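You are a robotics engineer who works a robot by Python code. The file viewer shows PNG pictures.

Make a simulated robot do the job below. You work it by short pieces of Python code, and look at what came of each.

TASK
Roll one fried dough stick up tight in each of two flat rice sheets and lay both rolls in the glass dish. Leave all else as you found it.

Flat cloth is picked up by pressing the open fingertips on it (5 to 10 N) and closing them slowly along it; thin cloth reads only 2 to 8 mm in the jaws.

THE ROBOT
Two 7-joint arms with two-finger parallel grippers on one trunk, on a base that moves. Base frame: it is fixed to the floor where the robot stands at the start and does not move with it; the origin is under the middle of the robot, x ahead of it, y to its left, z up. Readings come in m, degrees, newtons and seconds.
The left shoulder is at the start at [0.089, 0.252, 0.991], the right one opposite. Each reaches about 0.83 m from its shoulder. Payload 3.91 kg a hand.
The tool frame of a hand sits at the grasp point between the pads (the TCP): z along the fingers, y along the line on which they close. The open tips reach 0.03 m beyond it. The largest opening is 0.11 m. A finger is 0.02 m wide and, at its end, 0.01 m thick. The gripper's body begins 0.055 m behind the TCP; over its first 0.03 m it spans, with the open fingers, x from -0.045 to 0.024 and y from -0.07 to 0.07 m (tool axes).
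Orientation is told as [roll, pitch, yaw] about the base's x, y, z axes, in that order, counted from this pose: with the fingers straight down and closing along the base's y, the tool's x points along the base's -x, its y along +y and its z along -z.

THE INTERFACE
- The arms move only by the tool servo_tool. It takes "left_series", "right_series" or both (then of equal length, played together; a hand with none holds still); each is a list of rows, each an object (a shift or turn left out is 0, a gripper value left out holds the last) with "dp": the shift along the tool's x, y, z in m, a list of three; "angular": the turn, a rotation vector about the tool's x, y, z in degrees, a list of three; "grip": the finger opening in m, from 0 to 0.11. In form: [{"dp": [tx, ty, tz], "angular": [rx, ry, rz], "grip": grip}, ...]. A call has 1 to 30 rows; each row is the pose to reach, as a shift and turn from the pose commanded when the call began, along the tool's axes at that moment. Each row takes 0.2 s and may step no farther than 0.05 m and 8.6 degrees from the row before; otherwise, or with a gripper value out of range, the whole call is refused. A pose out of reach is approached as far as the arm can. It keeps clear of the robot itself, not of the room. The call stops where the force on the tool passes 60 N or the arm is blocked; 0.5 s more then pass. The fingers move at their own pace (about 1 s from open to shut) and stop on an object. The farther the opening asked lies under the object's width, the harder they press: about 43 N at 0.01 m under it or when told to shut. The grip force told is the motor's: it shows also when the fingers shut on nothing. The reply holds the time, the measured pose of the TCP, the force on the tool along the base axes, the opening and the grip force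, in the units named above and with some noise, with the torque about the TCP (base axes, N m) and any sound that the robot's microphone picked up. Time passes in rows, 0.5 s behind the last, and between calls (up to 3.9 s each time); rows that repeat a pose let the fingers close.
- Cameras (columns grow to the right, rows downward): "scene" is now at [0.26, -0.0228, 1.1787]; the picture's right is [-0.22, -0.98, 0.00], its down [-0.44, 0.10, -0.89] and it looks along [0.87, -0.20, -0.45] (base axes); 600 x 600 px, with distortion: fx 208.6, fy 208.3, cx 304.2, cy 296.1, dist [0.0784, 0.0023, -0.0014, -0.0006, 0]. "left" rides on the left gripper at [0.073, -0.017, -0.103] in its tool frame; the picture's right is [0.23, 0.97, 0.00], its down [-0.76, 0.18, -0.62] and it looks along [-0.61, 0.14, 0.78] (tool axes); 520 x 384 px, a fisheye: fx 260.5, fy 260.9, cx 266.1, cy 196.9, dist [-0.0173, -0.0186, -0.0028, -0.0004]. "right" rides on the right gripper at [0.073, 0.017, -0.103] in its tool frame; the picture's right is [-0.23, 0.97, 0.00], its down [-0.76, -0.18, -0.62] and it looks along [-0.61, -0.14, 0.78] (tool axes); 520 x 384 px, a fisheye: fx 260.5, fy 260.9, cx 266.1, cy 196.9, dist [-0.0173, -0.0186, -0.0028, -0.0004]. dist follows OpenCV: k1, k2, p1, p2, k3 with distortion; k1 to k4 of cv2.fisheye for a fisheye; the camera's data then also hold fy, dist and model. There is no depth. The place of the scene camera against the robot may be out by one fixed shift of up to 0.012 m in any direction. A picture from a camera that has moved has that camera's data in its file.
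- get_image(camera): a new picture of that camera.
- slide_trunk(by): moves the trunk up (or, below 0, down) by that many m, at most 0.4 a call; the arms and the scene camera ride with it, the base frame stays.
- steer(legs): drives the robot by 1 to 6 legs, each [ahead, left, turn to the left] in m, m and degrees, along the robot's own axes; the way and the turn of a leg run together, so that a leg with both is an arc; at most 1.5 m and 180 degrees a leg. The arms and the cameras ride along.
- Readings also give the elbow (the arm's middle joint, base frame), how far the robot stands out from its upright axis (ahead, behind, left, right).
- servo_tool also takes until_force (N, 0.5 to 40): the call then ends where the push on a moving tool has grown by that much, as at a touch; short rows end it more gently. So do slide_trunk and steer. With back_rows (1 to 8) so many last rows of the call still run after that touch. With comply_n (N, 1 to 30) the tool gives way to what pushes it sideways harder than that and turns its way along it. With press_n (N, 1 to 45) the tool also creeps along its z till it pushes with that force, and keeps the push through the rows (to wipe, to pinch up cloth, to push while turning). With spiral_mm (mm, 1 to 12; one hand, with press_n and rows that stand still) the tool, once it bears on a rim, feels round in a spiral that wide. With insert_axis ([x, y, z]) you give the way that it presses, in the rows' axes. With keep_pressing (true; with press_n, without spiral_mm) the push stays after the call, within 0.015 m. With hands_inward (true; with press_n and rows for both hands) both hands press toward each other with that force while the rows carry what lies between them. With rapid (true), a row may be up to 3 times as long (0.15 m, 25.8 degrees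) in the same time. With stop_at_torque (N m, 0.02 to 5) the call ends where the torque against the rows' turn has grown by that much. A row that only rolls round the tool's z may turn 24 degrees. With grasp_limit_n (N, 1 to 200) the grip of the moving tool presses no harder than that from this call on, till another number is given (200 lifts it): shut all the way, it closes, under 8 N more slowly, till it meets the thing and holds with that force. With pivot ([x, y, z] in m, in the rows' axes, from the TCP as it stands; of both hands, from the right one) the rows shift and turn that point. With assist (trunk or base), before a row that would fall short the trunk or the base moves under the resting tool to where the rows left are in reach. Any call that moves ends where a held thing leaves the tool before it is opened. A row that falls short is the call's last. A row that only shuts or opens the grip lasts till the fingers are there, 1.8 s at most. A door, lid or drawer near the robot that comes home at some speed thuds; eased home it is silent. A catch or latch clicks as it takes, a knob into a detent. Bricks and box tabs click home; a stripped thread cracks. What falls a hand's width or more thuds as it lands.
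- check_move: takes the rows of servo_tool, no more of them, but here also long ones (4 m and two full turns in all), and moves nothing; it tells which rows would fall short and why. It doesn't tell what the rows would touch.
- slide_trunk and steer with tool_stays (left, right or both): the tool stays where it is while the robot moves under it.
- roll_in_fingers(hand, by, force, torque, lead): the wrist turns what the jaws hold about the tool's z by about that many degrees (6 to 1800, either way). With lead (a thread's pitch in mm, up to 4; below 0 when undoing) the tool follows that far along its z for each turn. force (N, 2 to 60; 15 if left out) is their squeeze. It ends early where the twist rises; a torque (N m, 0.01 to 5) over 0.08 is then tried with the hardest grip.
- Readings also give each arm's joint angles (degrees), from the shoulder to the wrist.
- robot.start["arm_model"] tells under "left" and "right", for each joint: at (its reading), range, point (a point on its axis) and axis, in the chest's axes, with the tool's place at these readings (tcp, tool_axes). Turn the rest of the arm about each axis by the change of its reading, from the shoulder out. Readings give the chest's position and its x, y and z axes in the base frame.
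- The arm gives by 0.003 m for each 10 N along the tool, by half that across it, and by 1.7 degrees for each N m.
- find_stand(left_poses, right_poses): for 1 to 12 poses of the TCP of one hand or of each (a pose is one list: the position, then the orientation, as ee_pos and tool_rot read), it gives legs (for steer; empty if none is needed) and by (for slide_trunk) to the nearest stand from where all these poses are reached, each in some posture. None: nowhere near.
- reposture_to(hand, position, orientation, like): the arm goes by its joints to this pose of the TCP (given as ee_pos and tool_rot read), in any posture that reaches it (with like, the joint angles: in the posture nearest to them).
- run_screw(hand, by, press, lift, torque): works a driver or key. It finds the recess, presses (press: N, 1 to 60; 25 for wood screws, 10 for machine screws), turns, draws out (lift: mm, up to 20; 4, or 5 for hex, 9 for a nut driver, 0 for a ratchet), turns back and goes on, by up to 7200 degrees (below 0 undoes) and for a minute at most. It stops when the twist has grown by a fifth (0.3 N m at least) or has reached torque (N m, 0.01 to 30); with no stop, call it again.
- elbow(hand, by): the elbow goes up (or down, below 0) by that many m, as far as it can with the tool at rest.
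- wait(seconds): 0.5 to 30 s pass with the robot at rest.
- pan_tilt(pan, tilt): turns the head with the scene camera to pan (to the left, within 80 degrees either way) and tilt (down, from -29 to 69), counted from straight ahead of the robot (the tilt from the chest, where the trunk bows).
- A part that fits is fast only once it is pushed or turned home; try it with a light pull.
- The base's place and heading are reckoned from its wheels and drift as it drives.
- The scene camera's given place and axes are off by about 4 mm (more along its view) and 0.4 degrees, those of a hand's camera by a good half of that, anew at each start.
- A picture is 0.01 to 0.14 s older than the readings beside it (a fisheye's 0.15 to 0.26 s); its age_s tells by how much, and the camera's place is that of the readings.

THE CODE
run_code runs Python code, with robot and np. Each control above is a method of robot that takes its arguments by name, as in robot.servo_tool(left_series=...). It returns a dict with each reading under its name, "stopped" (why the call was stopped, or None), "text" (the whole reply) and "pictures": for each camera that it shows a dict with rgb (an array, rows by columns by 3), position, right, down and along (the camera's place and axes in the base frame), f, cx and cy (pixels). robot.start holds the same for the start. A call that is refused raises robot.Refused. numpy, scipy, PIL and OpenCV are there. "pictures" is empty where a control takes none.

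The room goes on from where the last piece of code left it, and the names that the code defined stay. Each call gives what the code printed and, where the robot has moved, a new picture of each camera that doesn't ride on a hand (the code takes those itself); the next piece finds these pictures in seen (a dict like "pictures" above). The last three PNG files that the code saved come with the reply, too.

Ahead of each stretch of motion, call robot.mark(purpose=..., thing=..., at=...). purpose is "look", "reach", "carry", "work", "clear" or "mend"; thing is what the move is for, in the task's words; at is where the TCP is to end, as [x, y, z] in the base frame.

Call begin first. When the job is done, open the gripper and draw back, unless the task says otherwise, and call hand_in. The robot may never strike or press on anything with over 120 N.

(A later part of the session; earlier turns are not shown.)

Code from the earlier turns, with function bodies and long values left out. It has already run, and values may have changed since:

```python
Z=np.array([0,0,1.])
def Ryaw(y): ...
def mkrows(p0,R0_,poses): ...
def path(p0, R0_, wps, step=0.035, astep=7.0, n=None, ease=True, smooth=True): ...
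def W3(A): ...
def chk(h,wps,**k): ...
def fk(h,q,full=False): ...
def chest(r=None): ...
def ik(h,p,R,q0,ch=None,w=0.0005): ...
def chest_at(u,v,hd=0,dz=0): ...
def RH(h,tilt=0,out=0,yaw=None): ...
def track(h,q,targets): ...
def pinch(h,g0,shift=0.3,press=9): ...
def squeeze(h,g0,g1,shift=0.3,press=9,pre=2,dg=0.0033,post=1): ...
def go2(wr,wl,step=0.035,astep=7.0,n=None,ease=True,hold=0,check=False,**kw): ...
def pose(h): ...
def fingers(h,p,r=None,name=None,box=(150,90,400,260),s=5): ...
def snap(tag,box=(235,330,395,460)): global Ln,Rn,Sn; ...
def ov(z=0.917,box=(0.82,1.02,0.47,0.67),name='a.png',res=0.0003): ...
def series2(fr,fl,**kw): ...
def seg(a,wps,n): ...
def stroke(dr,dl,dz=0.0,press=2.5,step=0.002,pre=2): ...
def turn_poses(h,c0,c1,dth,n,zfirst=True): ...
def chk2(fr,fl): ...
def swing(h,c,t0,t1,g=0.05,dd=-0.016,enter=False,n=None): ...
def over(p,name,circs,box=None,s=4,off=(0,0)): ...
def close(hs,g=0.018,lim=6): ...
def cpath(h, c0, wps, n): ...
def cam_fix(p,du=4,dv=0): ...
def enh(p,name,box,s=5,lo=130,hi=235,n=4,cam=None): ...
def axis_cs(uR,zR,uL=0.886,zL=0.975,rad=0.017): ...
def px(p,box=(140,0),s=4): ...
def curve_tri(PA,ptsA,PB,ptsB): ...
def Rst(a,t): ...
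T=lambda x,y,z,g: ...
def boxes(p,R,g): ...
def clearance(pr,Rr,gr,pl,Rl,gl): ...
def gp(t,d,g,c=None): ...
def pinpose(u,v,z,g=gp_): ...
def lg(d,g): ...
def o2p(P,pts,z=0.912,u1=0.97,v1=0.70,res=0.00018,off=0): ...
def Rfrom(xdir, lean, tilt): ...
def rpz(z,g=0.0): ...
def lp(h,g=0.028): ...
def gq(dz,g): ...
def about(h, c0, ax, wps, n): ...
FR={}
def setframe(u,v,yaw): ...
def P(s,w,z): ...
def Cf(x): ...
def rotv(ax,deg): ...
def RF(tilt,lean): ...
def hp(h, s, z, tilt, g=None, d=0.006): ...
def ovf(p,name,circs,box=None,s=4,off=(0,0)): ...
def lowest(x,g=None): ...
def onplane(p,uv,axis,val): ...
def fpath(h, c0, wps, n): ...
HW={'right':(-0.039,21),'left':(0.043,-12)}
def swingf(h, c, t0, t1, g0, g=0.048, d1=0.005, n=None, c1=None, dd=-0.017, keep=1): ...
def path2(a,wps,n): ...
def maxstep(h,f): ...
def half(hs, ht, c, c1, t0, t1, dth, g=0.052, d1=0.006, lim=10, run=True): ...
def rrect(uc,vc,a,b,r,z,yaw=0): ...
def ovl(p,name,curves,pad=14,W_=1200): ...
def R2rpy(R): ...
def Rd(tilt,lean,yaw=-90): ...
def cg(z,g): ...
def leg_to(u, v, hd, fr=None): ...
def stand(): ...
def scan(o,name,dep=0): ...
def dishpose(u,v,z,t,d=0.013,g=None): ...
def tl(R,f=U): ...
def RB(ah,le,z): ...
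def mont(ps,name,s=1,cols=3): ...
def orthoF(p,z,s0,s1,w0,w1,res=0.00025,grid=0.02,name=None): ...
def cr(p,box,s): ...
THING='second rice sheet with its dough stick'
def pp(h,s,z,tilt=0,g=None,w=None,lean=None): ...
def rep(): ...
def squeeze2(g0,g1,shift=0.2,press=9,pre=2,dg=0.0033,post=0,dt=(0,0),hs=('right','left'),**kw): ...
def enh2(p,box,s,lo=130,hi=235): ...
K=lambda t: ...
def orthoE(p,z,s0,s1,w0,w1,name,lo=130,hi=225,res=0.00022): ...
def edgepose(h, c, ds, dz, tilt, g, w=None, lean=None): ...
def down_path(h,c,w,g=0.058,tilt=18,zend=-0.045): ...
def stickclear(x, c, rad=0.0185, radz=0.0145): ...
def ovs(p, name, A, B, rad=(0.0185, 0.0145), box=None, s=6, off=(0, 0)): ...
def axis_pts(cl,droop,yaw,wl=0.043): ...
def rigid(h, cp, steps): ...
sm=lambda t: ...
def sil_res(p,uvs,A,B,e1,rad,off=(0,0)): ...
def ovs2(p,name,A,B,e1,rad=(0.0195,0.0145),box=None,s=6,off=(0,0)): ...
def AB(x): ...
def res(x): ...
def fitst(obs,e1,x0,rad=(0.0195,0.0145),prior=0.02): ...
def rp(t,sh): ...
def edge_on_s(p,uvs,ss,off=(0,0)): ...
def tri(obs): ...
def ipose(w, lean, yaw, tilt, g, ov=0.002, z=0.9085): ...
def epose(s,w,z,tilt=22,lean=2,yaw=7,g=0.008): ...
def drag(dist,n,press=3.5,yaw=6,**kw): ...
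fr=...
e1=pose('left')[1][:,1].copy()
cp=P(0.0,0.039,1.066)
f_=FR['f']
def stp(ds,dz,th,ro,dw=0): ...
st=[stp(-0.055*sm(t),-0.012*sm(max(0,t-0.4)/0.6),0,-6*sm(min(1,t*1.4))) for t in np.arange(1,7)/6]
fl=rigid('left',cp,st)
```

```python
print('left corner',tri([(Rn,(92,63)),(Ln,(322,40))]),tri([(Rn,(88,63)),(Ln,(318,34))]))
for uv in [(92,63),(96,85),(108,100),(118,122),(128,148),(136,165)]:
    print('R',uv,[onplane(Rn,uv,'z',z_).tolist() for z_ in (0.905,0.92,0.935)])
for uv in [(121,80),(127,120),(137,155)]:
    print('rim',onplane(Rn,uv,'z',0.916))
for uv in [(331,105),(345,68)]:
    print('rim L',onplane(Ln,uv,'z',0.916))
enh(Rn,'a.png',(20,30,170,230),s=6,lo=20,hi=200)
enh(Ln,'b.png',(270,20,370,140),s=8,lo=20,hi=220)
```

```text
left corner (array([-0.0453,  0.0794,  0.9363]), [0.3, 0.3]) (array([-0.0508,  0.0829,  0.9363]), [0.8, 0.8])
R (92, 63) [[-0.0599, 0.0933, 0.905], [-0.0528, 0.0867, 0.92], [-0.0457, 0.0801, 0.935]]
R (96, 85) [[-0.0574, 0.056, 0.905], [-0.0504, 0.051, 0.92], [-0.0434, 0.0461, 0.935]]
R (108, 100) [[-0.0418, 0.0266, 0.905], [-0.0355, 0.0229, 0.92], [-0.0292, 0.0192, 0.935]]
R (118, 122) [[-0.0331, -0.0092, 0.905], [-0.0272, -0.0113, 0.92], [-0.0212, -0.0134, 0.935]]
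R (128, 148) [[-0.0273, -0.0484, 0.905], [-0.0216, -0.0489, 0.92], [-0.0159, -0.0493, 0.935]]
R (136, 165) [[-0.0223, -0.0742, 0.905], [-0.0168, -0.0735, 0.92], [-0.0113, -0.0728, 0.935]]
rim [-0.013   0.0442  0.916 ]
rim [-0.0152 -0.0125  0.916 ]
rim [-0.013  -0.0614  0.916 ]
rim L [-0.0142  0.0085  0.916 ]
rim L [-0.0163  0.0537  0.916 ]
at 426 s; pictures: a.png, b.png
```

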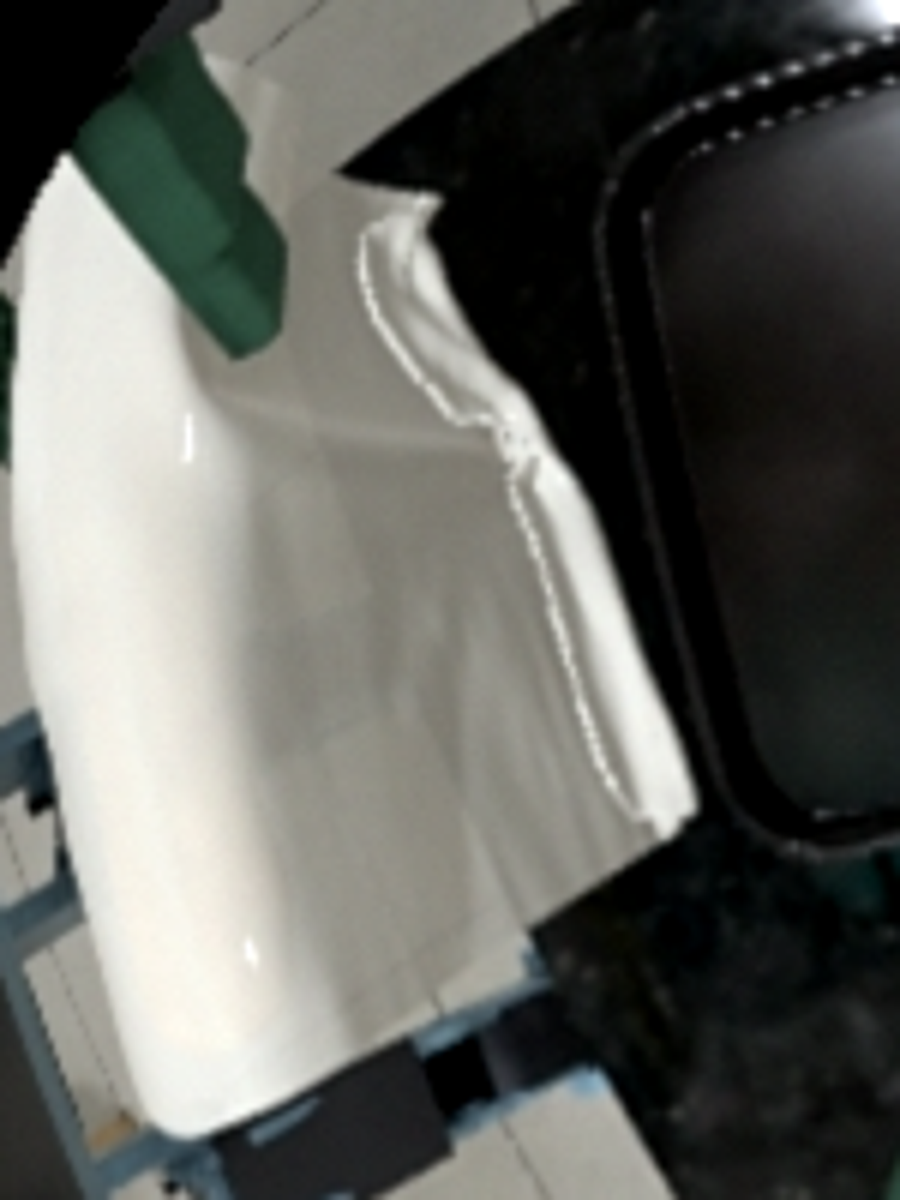

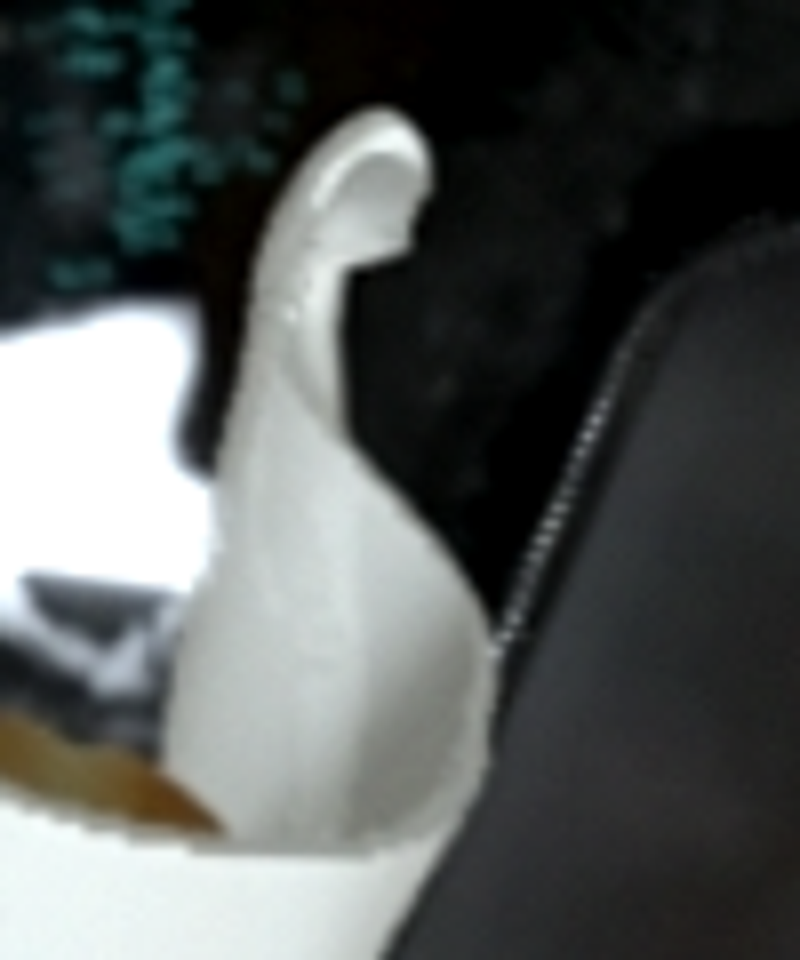

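```python
cG=(-0.055,1.054)
fl=fpath('left',cG,[(-0.063,1.043,0,0),(-0.05,1.036,0,0),(-0.02,1.03,-3,0),(0.025,1.018,-12,0)],12)
print([Cf(x[0]+0.021*x[1][:,2])[[0,2]].tolist() for x in fl],maxstep('left',fl))
pr,Rr=pose('right');print(clearance(pr,Rr,0.056,*fl[-1][:2],0.038))
if chk2(None,fl):
    robot.mark(purpose='work',thing=THING+' (bring the tail under the stick)',at=fl[-1][0].tolist())
    series2(None,fl);rep();snap('n15',box=(200,330,380,480))
```

```text
[[-0.0616, 1.0447], [-0.0635, 1.0395], [-0.0573, 1.0351], [-0.0475, 1.0319], [-0.0374, 1.0298], [-0.0265, 1.0279], [-0.0157, 1.0257], [-0.0056, 1.0232], [0.0036, 1.0209], [0.0116, 1.0187], [0.0187, 1.0167], [0.0252, 1.0147]] [0.011 1.737]
(np.float64(0.0897), 5, 0)
every row is in reach
t 429.1 stop=None
 right uvz [1.0517 0.7737 1.1279] rot [15.7, 20.1, -175.3] F(uvz) [-0.1  0.4 -0.4] T [ 0.01 -0.    0.02] gap 0.0566 gf 0.0 q [147.3, 34.2, -93.6, 107.0, -73.1, 71.9, -13.3]
 left uvz [1.2051 0.8357 1.0355] rot [2.1, -17.8, 176.6] F(uvz) [-0.2  0.4 -1.9] T [-0.01 -0.01  0.02] gap 0.0381 gf 10.5 q [141.1, 37.8, -97.7, 120.0, 112.2, -69.1, -17.6]
  | left joints allow a turn about the tool's z of: [160.0, -210.0]
  | stops so far: 1
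right tip [ 0.1258 -0.0804  1.1008] (-15, 21, 0) F [-0.4 -0.2 -0.4] T [-0.    0.01  0.02] gap 0.0566 gf 0.0
left tip [0.0238 0.0348 1.007 ] (-1, -18, -2) F [-0.3 -0.3 -1.9] T [ 0.01 -0.01  0.02] gap 0.0381 gf 10.5
at 429 s; pictures: scene, a.png, b.png, c.png
```

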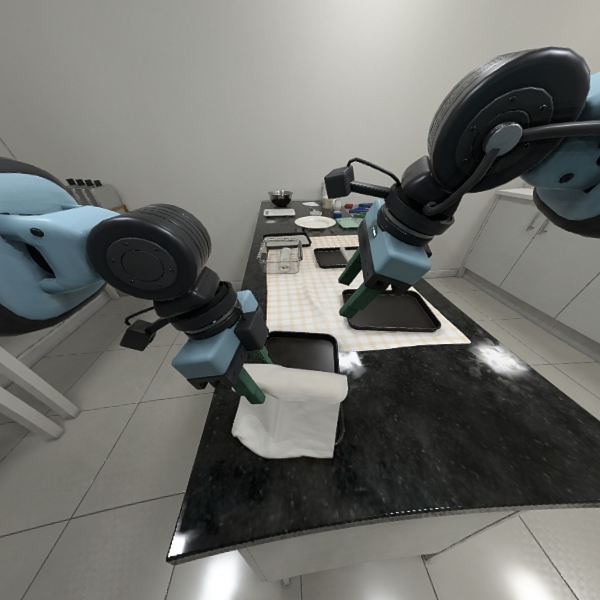

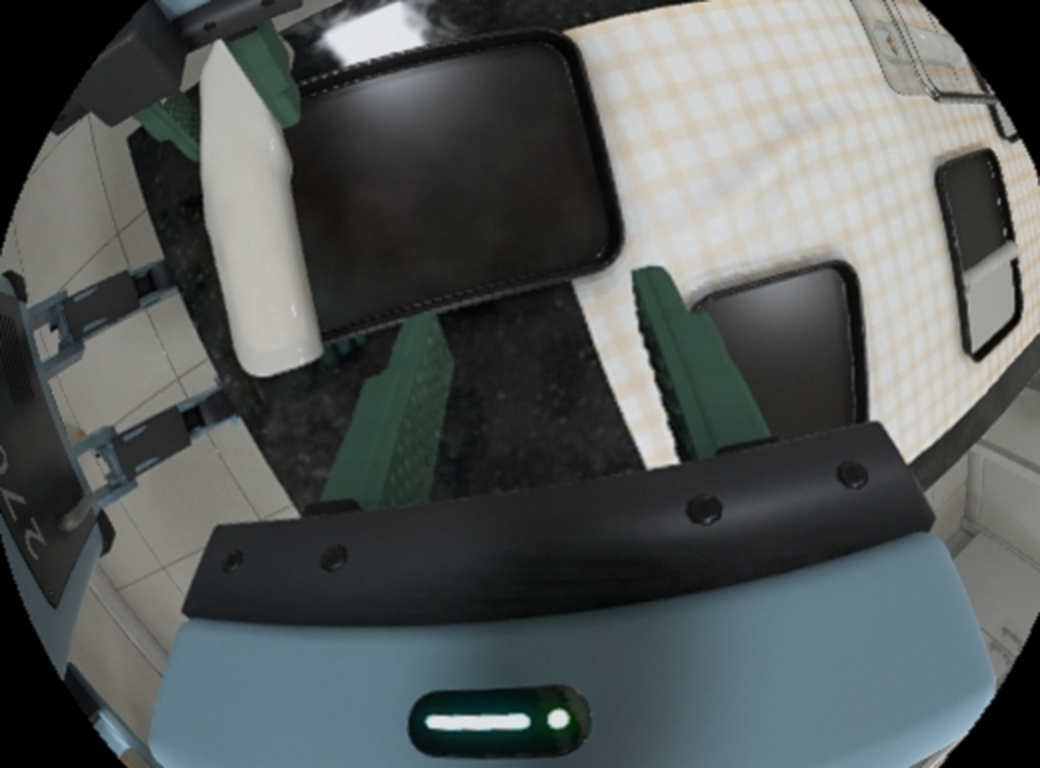

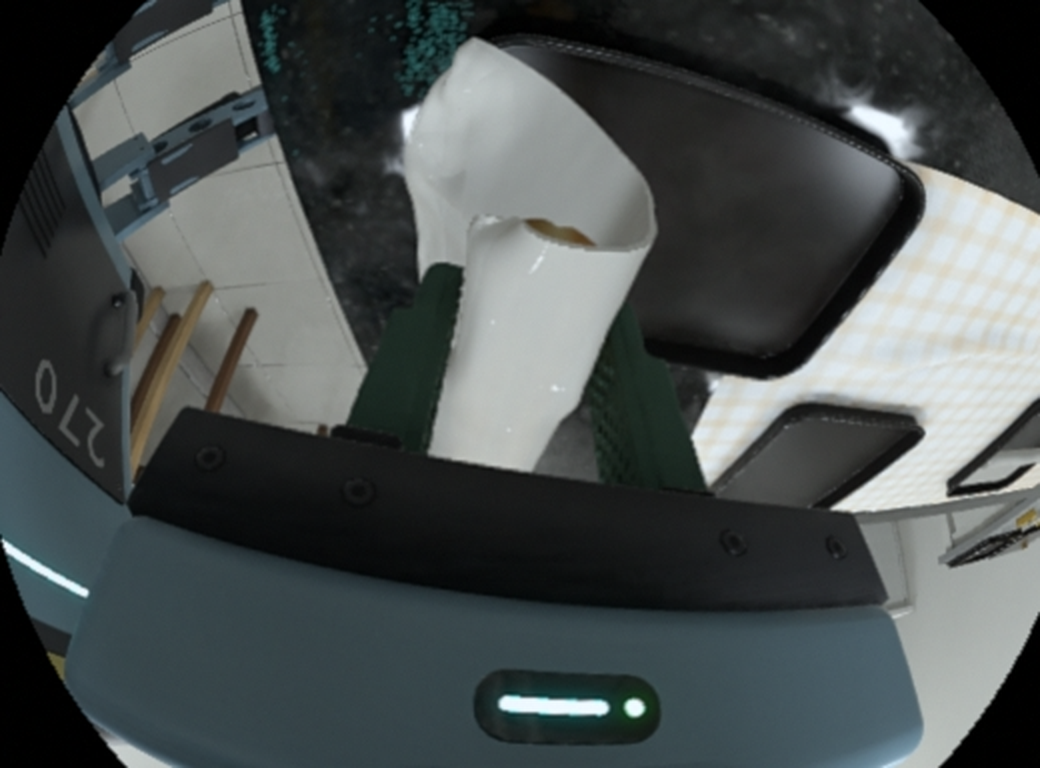

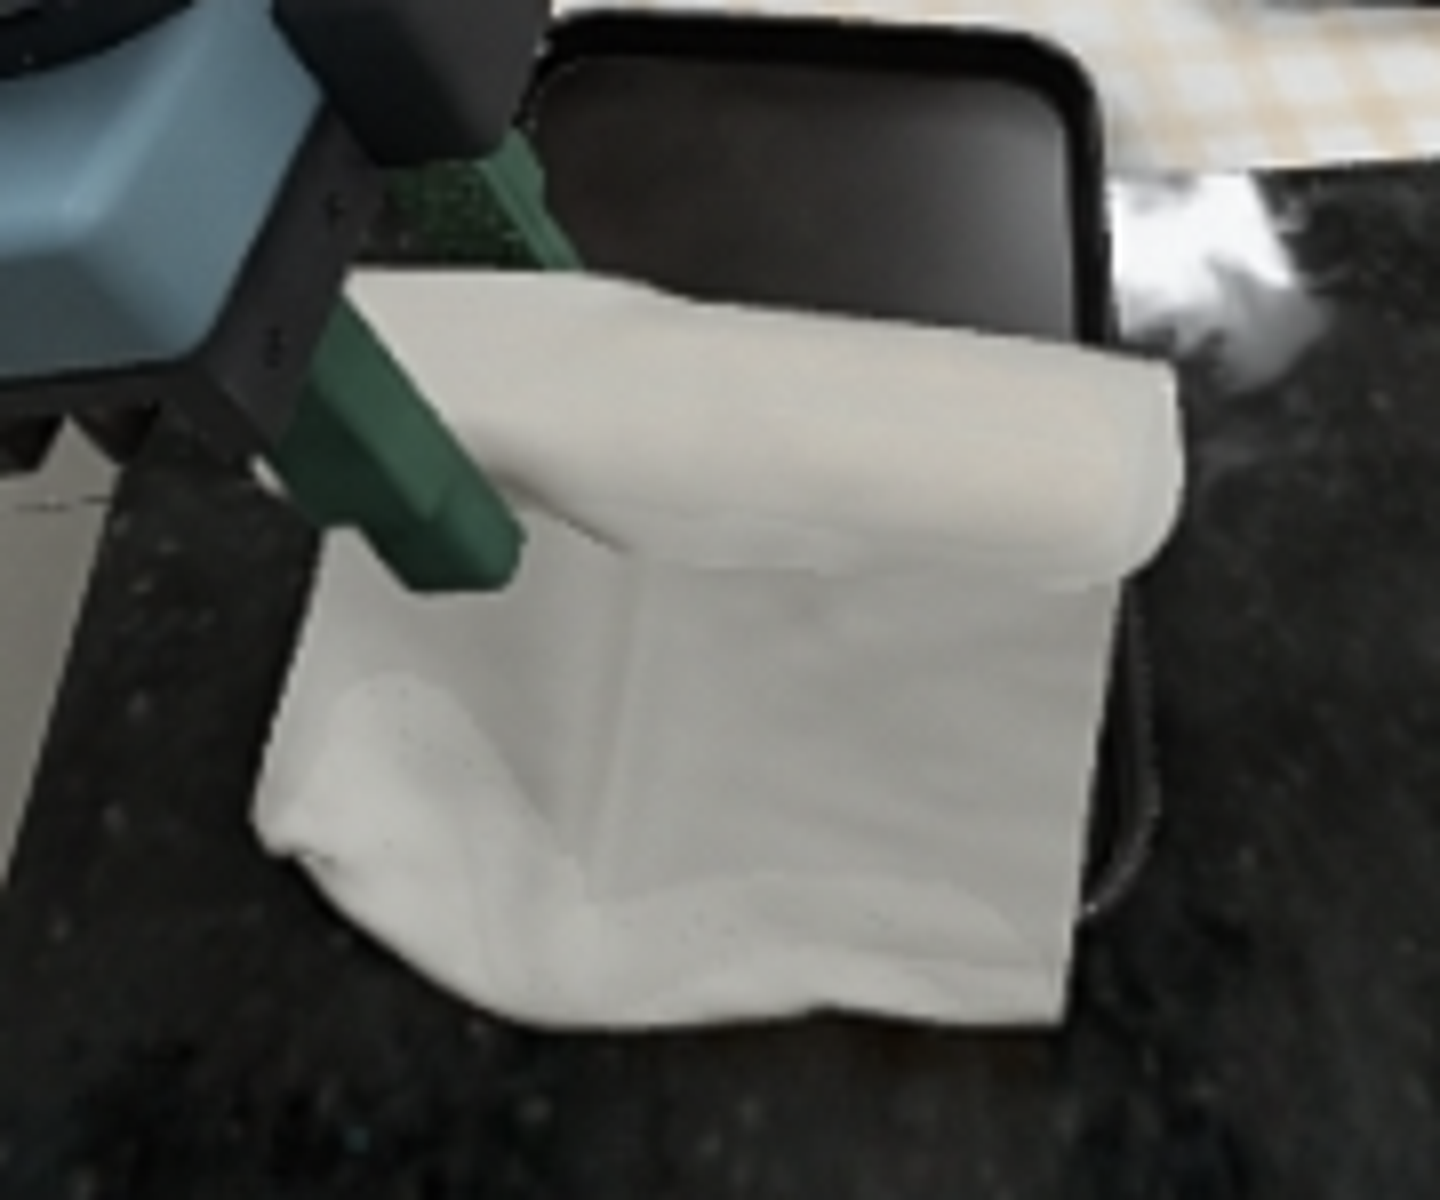

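```python
HW['right']=(-0.043,21);HW['left']=(0.039,-12)
cH=(0.025,1.018);cI=(0.124,0.958);n=16;m=12
fl=fpath('left',cH,[(0.062,1.0,-14,0),(0.098,0.978,-29,0),(cI[0],cI[1],-39,0)],m);fl+=[fl[-1]]*(n-m)
cs=[tuple(Cf(x[0]+0.0185*x[1][:,2])[[0,2]]) for x in fl]
pr,Rr=pose('right')
fr=path(pr,Rr,[pp('right',0.11,1.09,-28,0.058,w=-0.078,lean=21),pp('right',0.09,1.04,-41,0.058,w=-0.07,lean=21),hp('right',cI[0],cI[1]-0.002,-45,0.058,-0.027)],n=n,ease=False)
print([float(clearance(*fr[i],*fl[i][:2],0.038)[0]) for i in range(n)],maxstep('right',fr),maxstep('left',fl))
print([stickclear(x,cs[i],0.024,0.024) for i,x in enumerate(fr)],lowest(fr[-1]),cs[-1])
chk2(fr,fl)
```

```text
[0.0876, 0.0876, 0.0874, 0.0869, 0.0862, 0.0853, 0.0844, 0.0818, 0.0799, 0.0778, 0.0757, 0.0736, 0.071, 0.0651, 0.0586, 0.0514] [0.014 2.513] [0.011 4.349]
[0.0682, 0.0628, 0.0579, 0.0539, 0.0511, 0.0502, 0.0481, 0.0471, 0.046, 0.0457, 0.0447, 0.0435, 0.035, 0.0265, 0.0186, 0.0123] (0.945, 0.9703) (np.float64(0.1229), np.float64(0.957))
every row is in reach
at 429 s; pictures: scene
```

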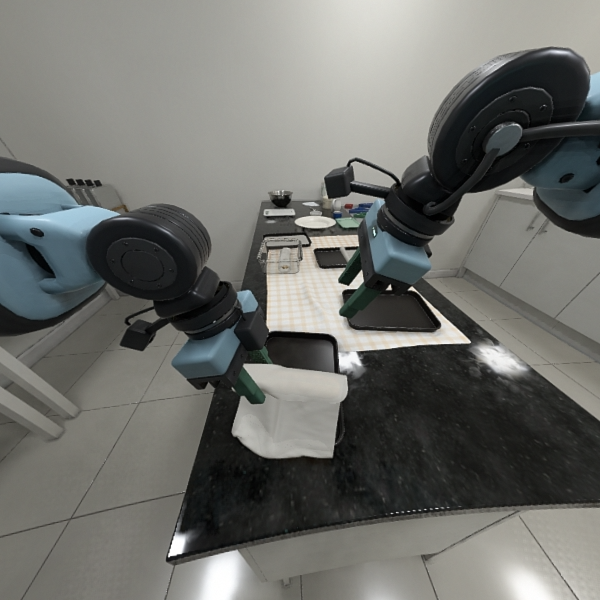

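```python
robot.mark(purpose='work',thing=THING+' (bring the tail under the stick)',at=fl[-1][0].tolist())
series2(fr[:6],fl[:6]);rep();snap('n16',box=(200,320,380,470))
```

```text
t 430.8 stop=None
 right uvz [1.0617 0.7961 1.1104] rot [31.4, 18.4, -170.2] F(uvz) [-0.5  1.   0.5] T [-0.01  0.    0.02] gap 0.0585 gf 0.0 q [150.5, 36.3, -97.4, 122.8, -91.8, 65.4, 1.1]
 left uvz [1.1951 0.7897 1.0085] rot [23.0, -15.7, 170.7] F(uvz) [ 0.3  0.3 -0.2] T [ 0.03 -0.03  0.01] gap 0.0381 gf 10.7 q [140.3, 38.2, -103.4, 125.0, 85.4, -59.7, -10.1]
  | left joints allow a turn about the tool's z of: [160.0, -180.0]
  | right joints allow a turn about the tool's z of: [170.0, -170.0]
  | stops so far: 1
right tip [ 0.1084 -0.0755  1.0861] (-30, 21, 0) F [-0.9 -0.7  0.5] T [ 0.   -0.01  0.02] gap 0.0585 gf 0.0
left tip [0.0807 0.0358 0.9819] (-22, -18, -2) F [-0.3  0.2 -0.2] T [0.02 0.03 0.01] gap 0.0381 gf 10.7
at 431 s; pictures: scene, a.png, b.png, c.png
```

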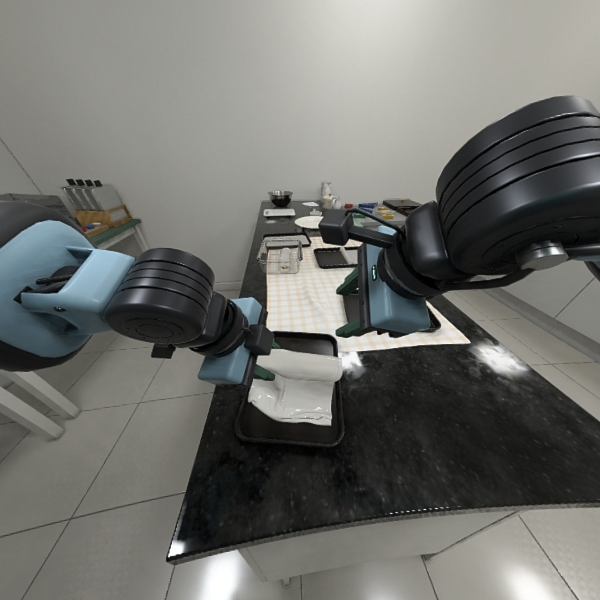

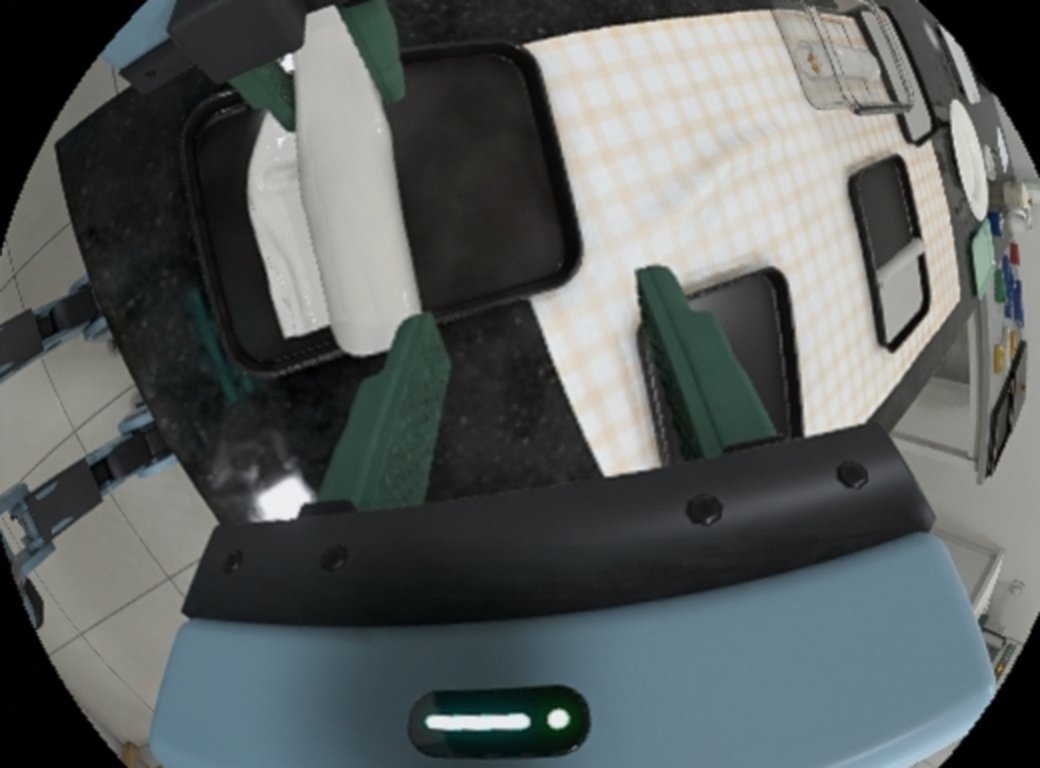

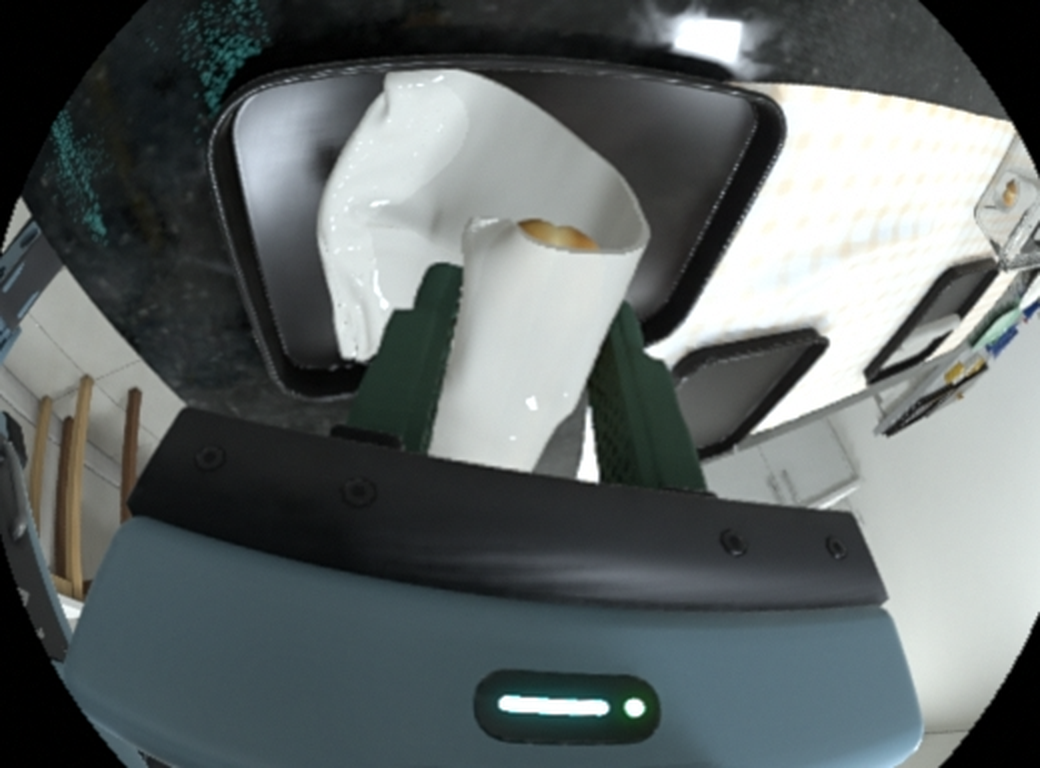

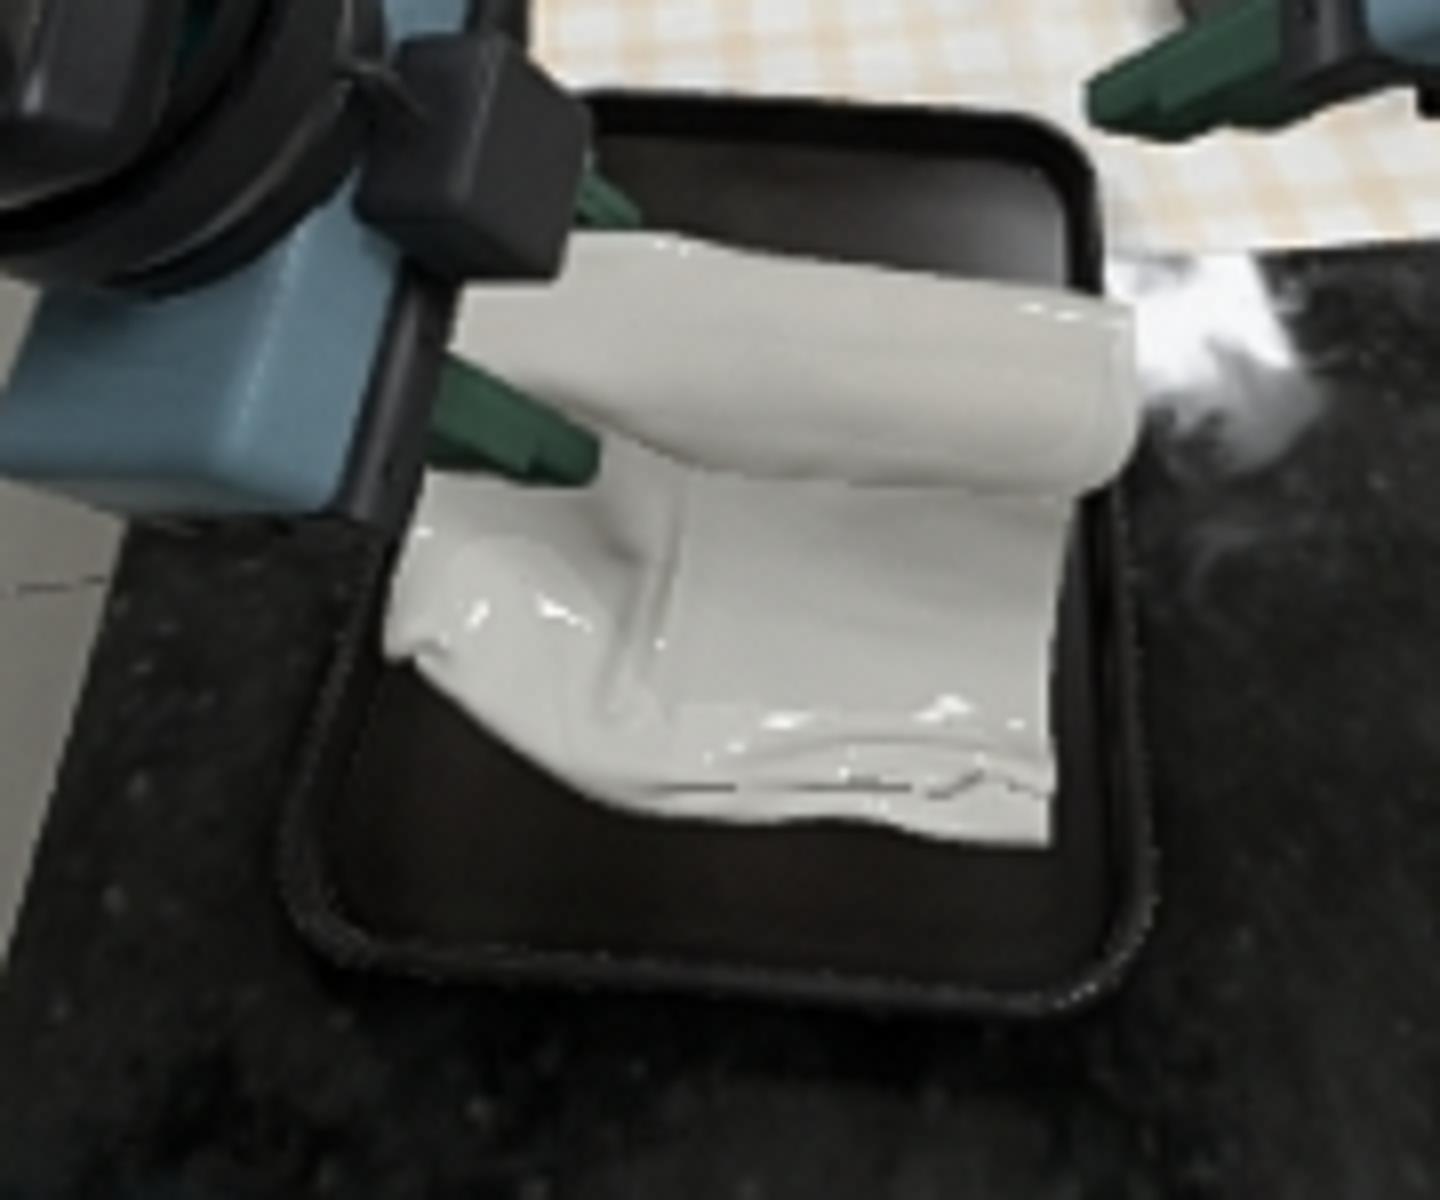

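```python
series2(fr[6:],fl[6:]);rep();snap('n17',box=(215,320,375,450))
```

```text
t 433.2 stop=None
 right uvz [1.0862 0.8009 0.9945] rot [46.6, 14.5, -166.4] F(uvz) [-1.1 -0.2  0.9] T [ 0.04  0.01 -0.04] gap 0.0585 gf 0.0 q [139.2, 28.0, -109.9, 134.3, -134.6, 69.2, 27.6]
 left uvz [1.1858 0.7516 0.9695] rot [42.0, -12.5, 165.5] F(uvz) [ 0.2  0.7 -0.1] T [-0.03 -0.04  0.01] gap 0.0381 gf 10.1 q [132.9, 37.7, -108.4, 128.0, 50.3, -56.3, 2.6]
  | left joints allow a turn about the tool's z of: [220.0, -250.0]
  | right joints allow a turn about the tool's z of: [200.0, -230.0]
  | stops so far: 1
right tip [ 0.104  -0.0532  0.9745] (-45, 21, 0) F [ 0.4 -1.   0.9] T [-0.02  0.04 -0.04] gap 0.0585 gf 0.0
left tip [0.1278 0.0352 0.9477] (-40, -18, -2) F [-0.7  0.1 -0.1] T [ 0.05 -0.02  0.01] gap 0.0381 gf 10.1
at 433 s; pictures: scene, a.png, b.png, c.png
```

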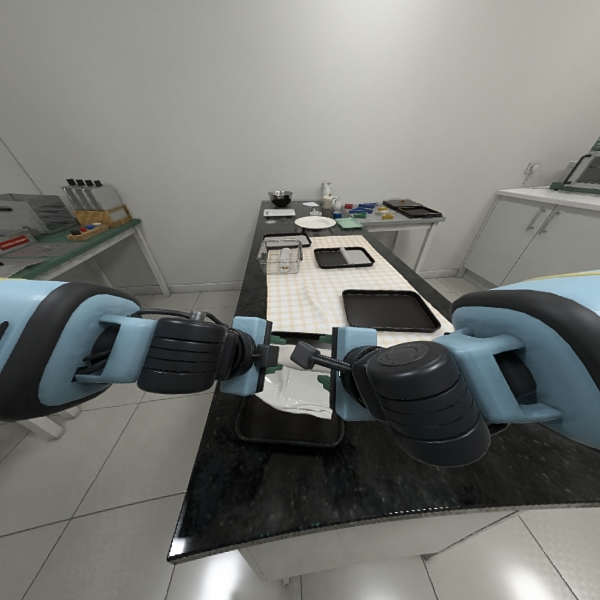

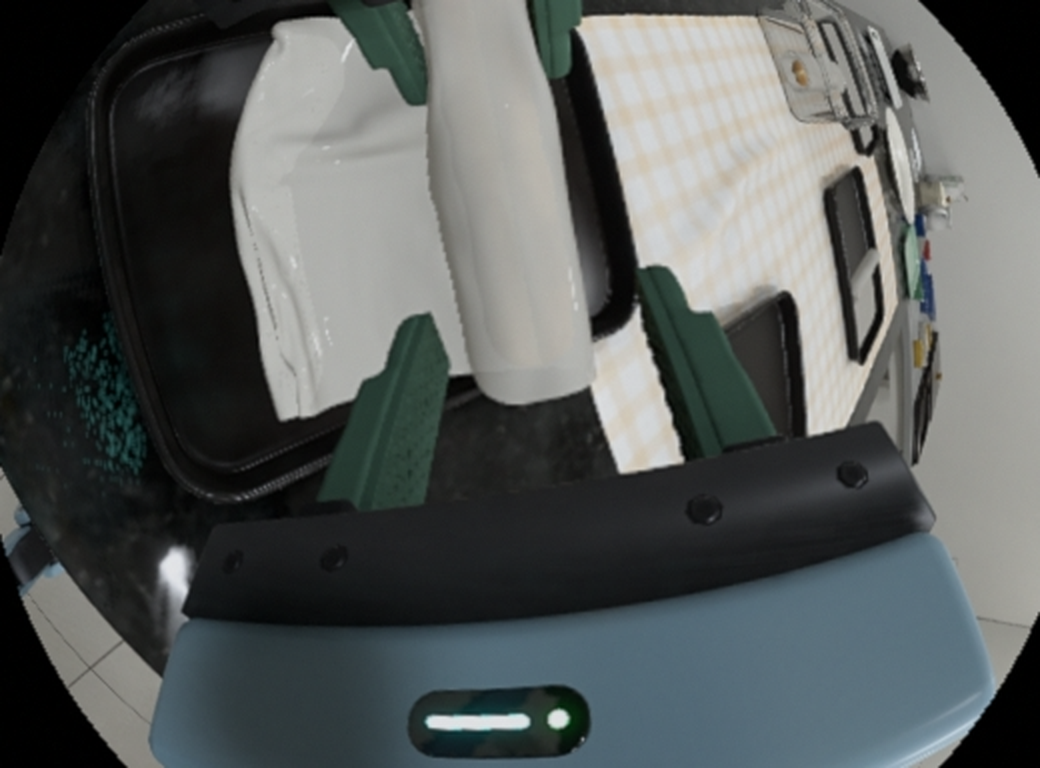

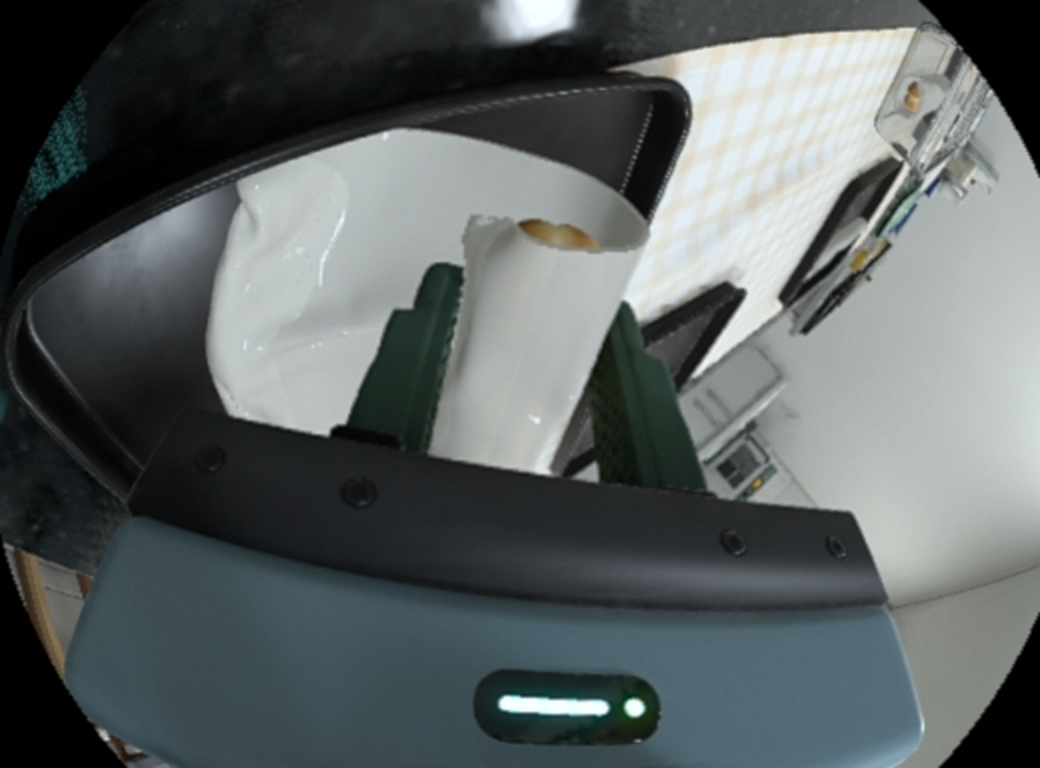

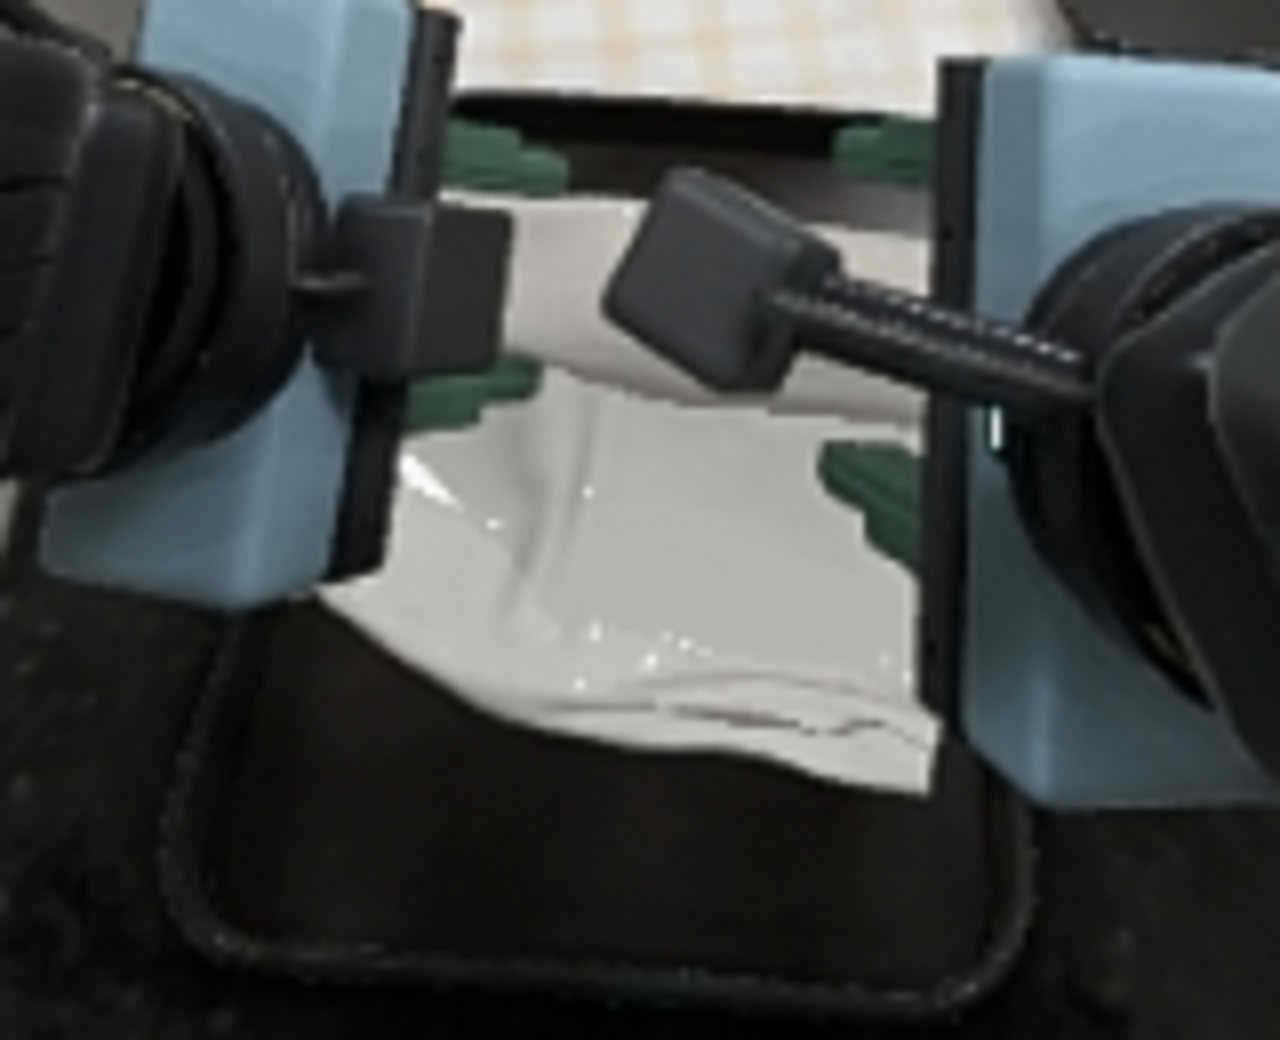

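```python
e1=pose('left')[1][:,1].copy()
x=fitst([(Rn,[(281,80),(289,125),(294,165),(297,190)],(0,0),1),(Sn,[(215+800/8,320+225/8),(215+920/8,320+237/8)],(0,-2.5),0.5),(Ln,[(320,125),(305,165),(290,200),(276,235)],(0,0),0.7)],e1,[0.124,0.958,0.124,0.956],prior=0.1)
A,B=AB(x)
ovs2(Rn,'a.png',A,B,e1,box=(170,0,330,220),s=5)
enh(Rn,'b.png',(170,0,330,220),s=5,lo=120,hi=215)
ovs2(Ln,'c.png',A,B,e1,box=(190,50,360,250),s=5)
```

```text
[0.13   0.9519 0.1079 0.9681] [ 0.3  0.7  0.2 -0.1 -1.6 -0.8 -0.5  0.   0.   0.6  0.6 -0.6 -1.6  1.2]
at 433 s; pictures: a.png, b.png, c.png
```

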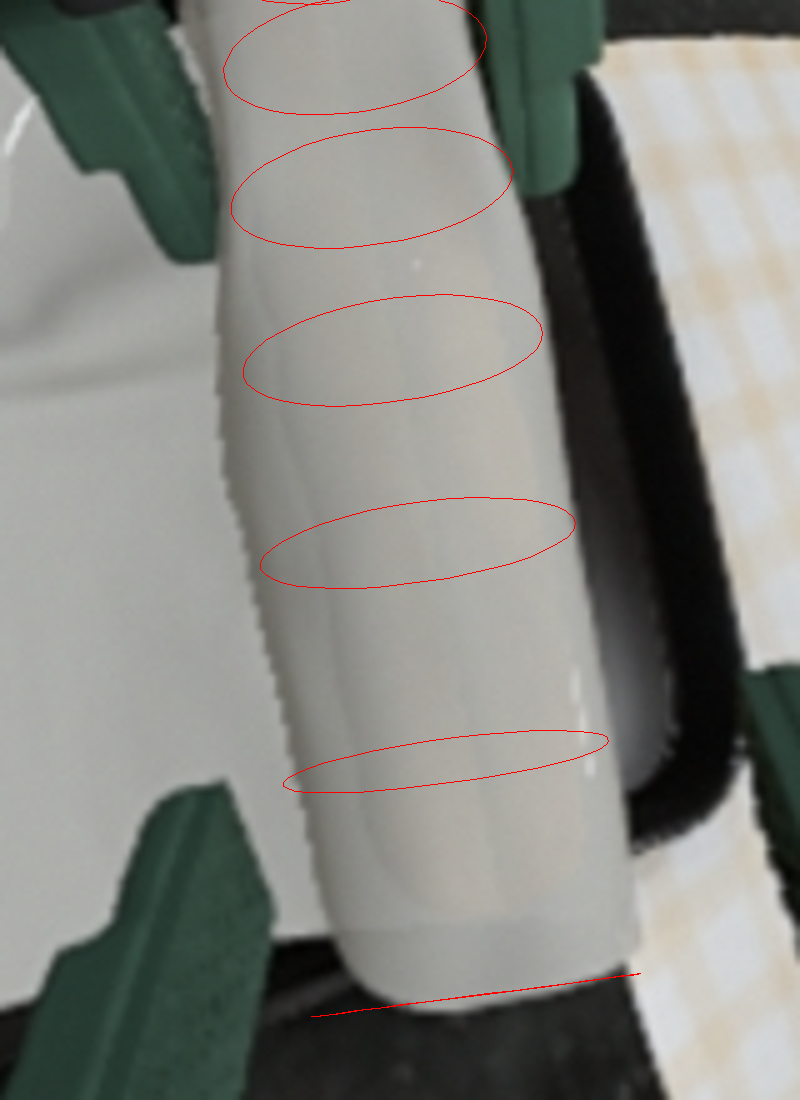

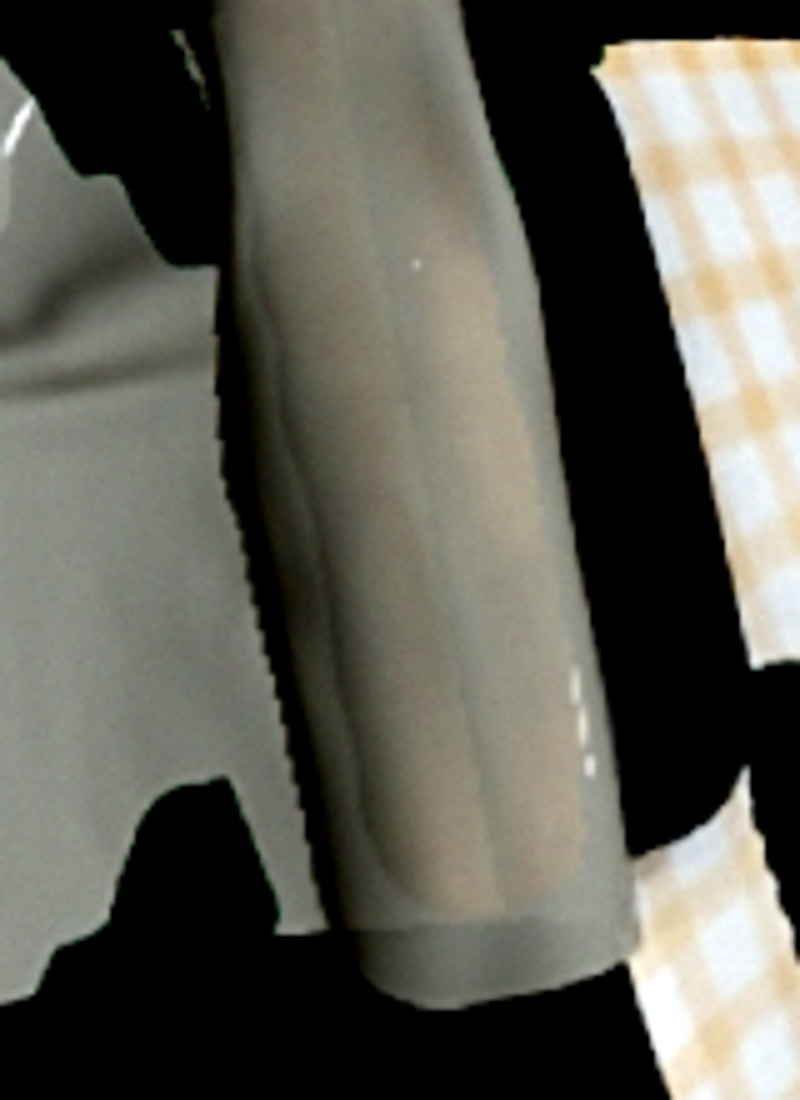

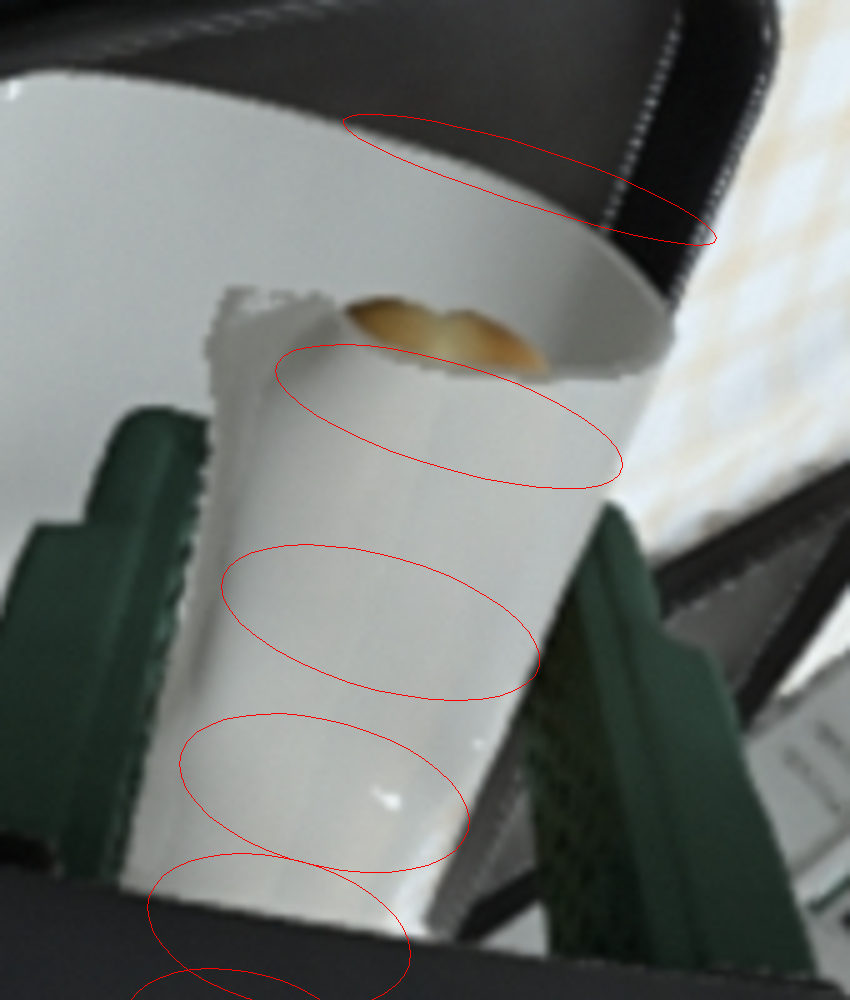

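```python
HW['left']=(0.039,-14)
cT=(0.138,0.9335)
for t in (20,26,32):
    print(t)
    chk('left',[hp('left',0.13,0.96,-10,0.05,-0.02),hp('left',*cT,t,0.05,0.006)])
    chk('right',[hp('right',0.13,0.96,-10,0.05,-0.02),hp('right',*cT,t,0.05,0.006)])
print(lowest(hp('right',*cT,-46,0.038,0.007)),lowest(fpath('left',cI,[(cT[0],cT[1],-8)],3)[-1],0.038))
```

```text
20
every row is in reach
every row is in reach
26
every row is in reach
every row is in reach
32
every row is in reach
every row is in reach
(0.9053, 0.9222) (0.9002, 0.9206)
at 433 s; pictures: scene
```

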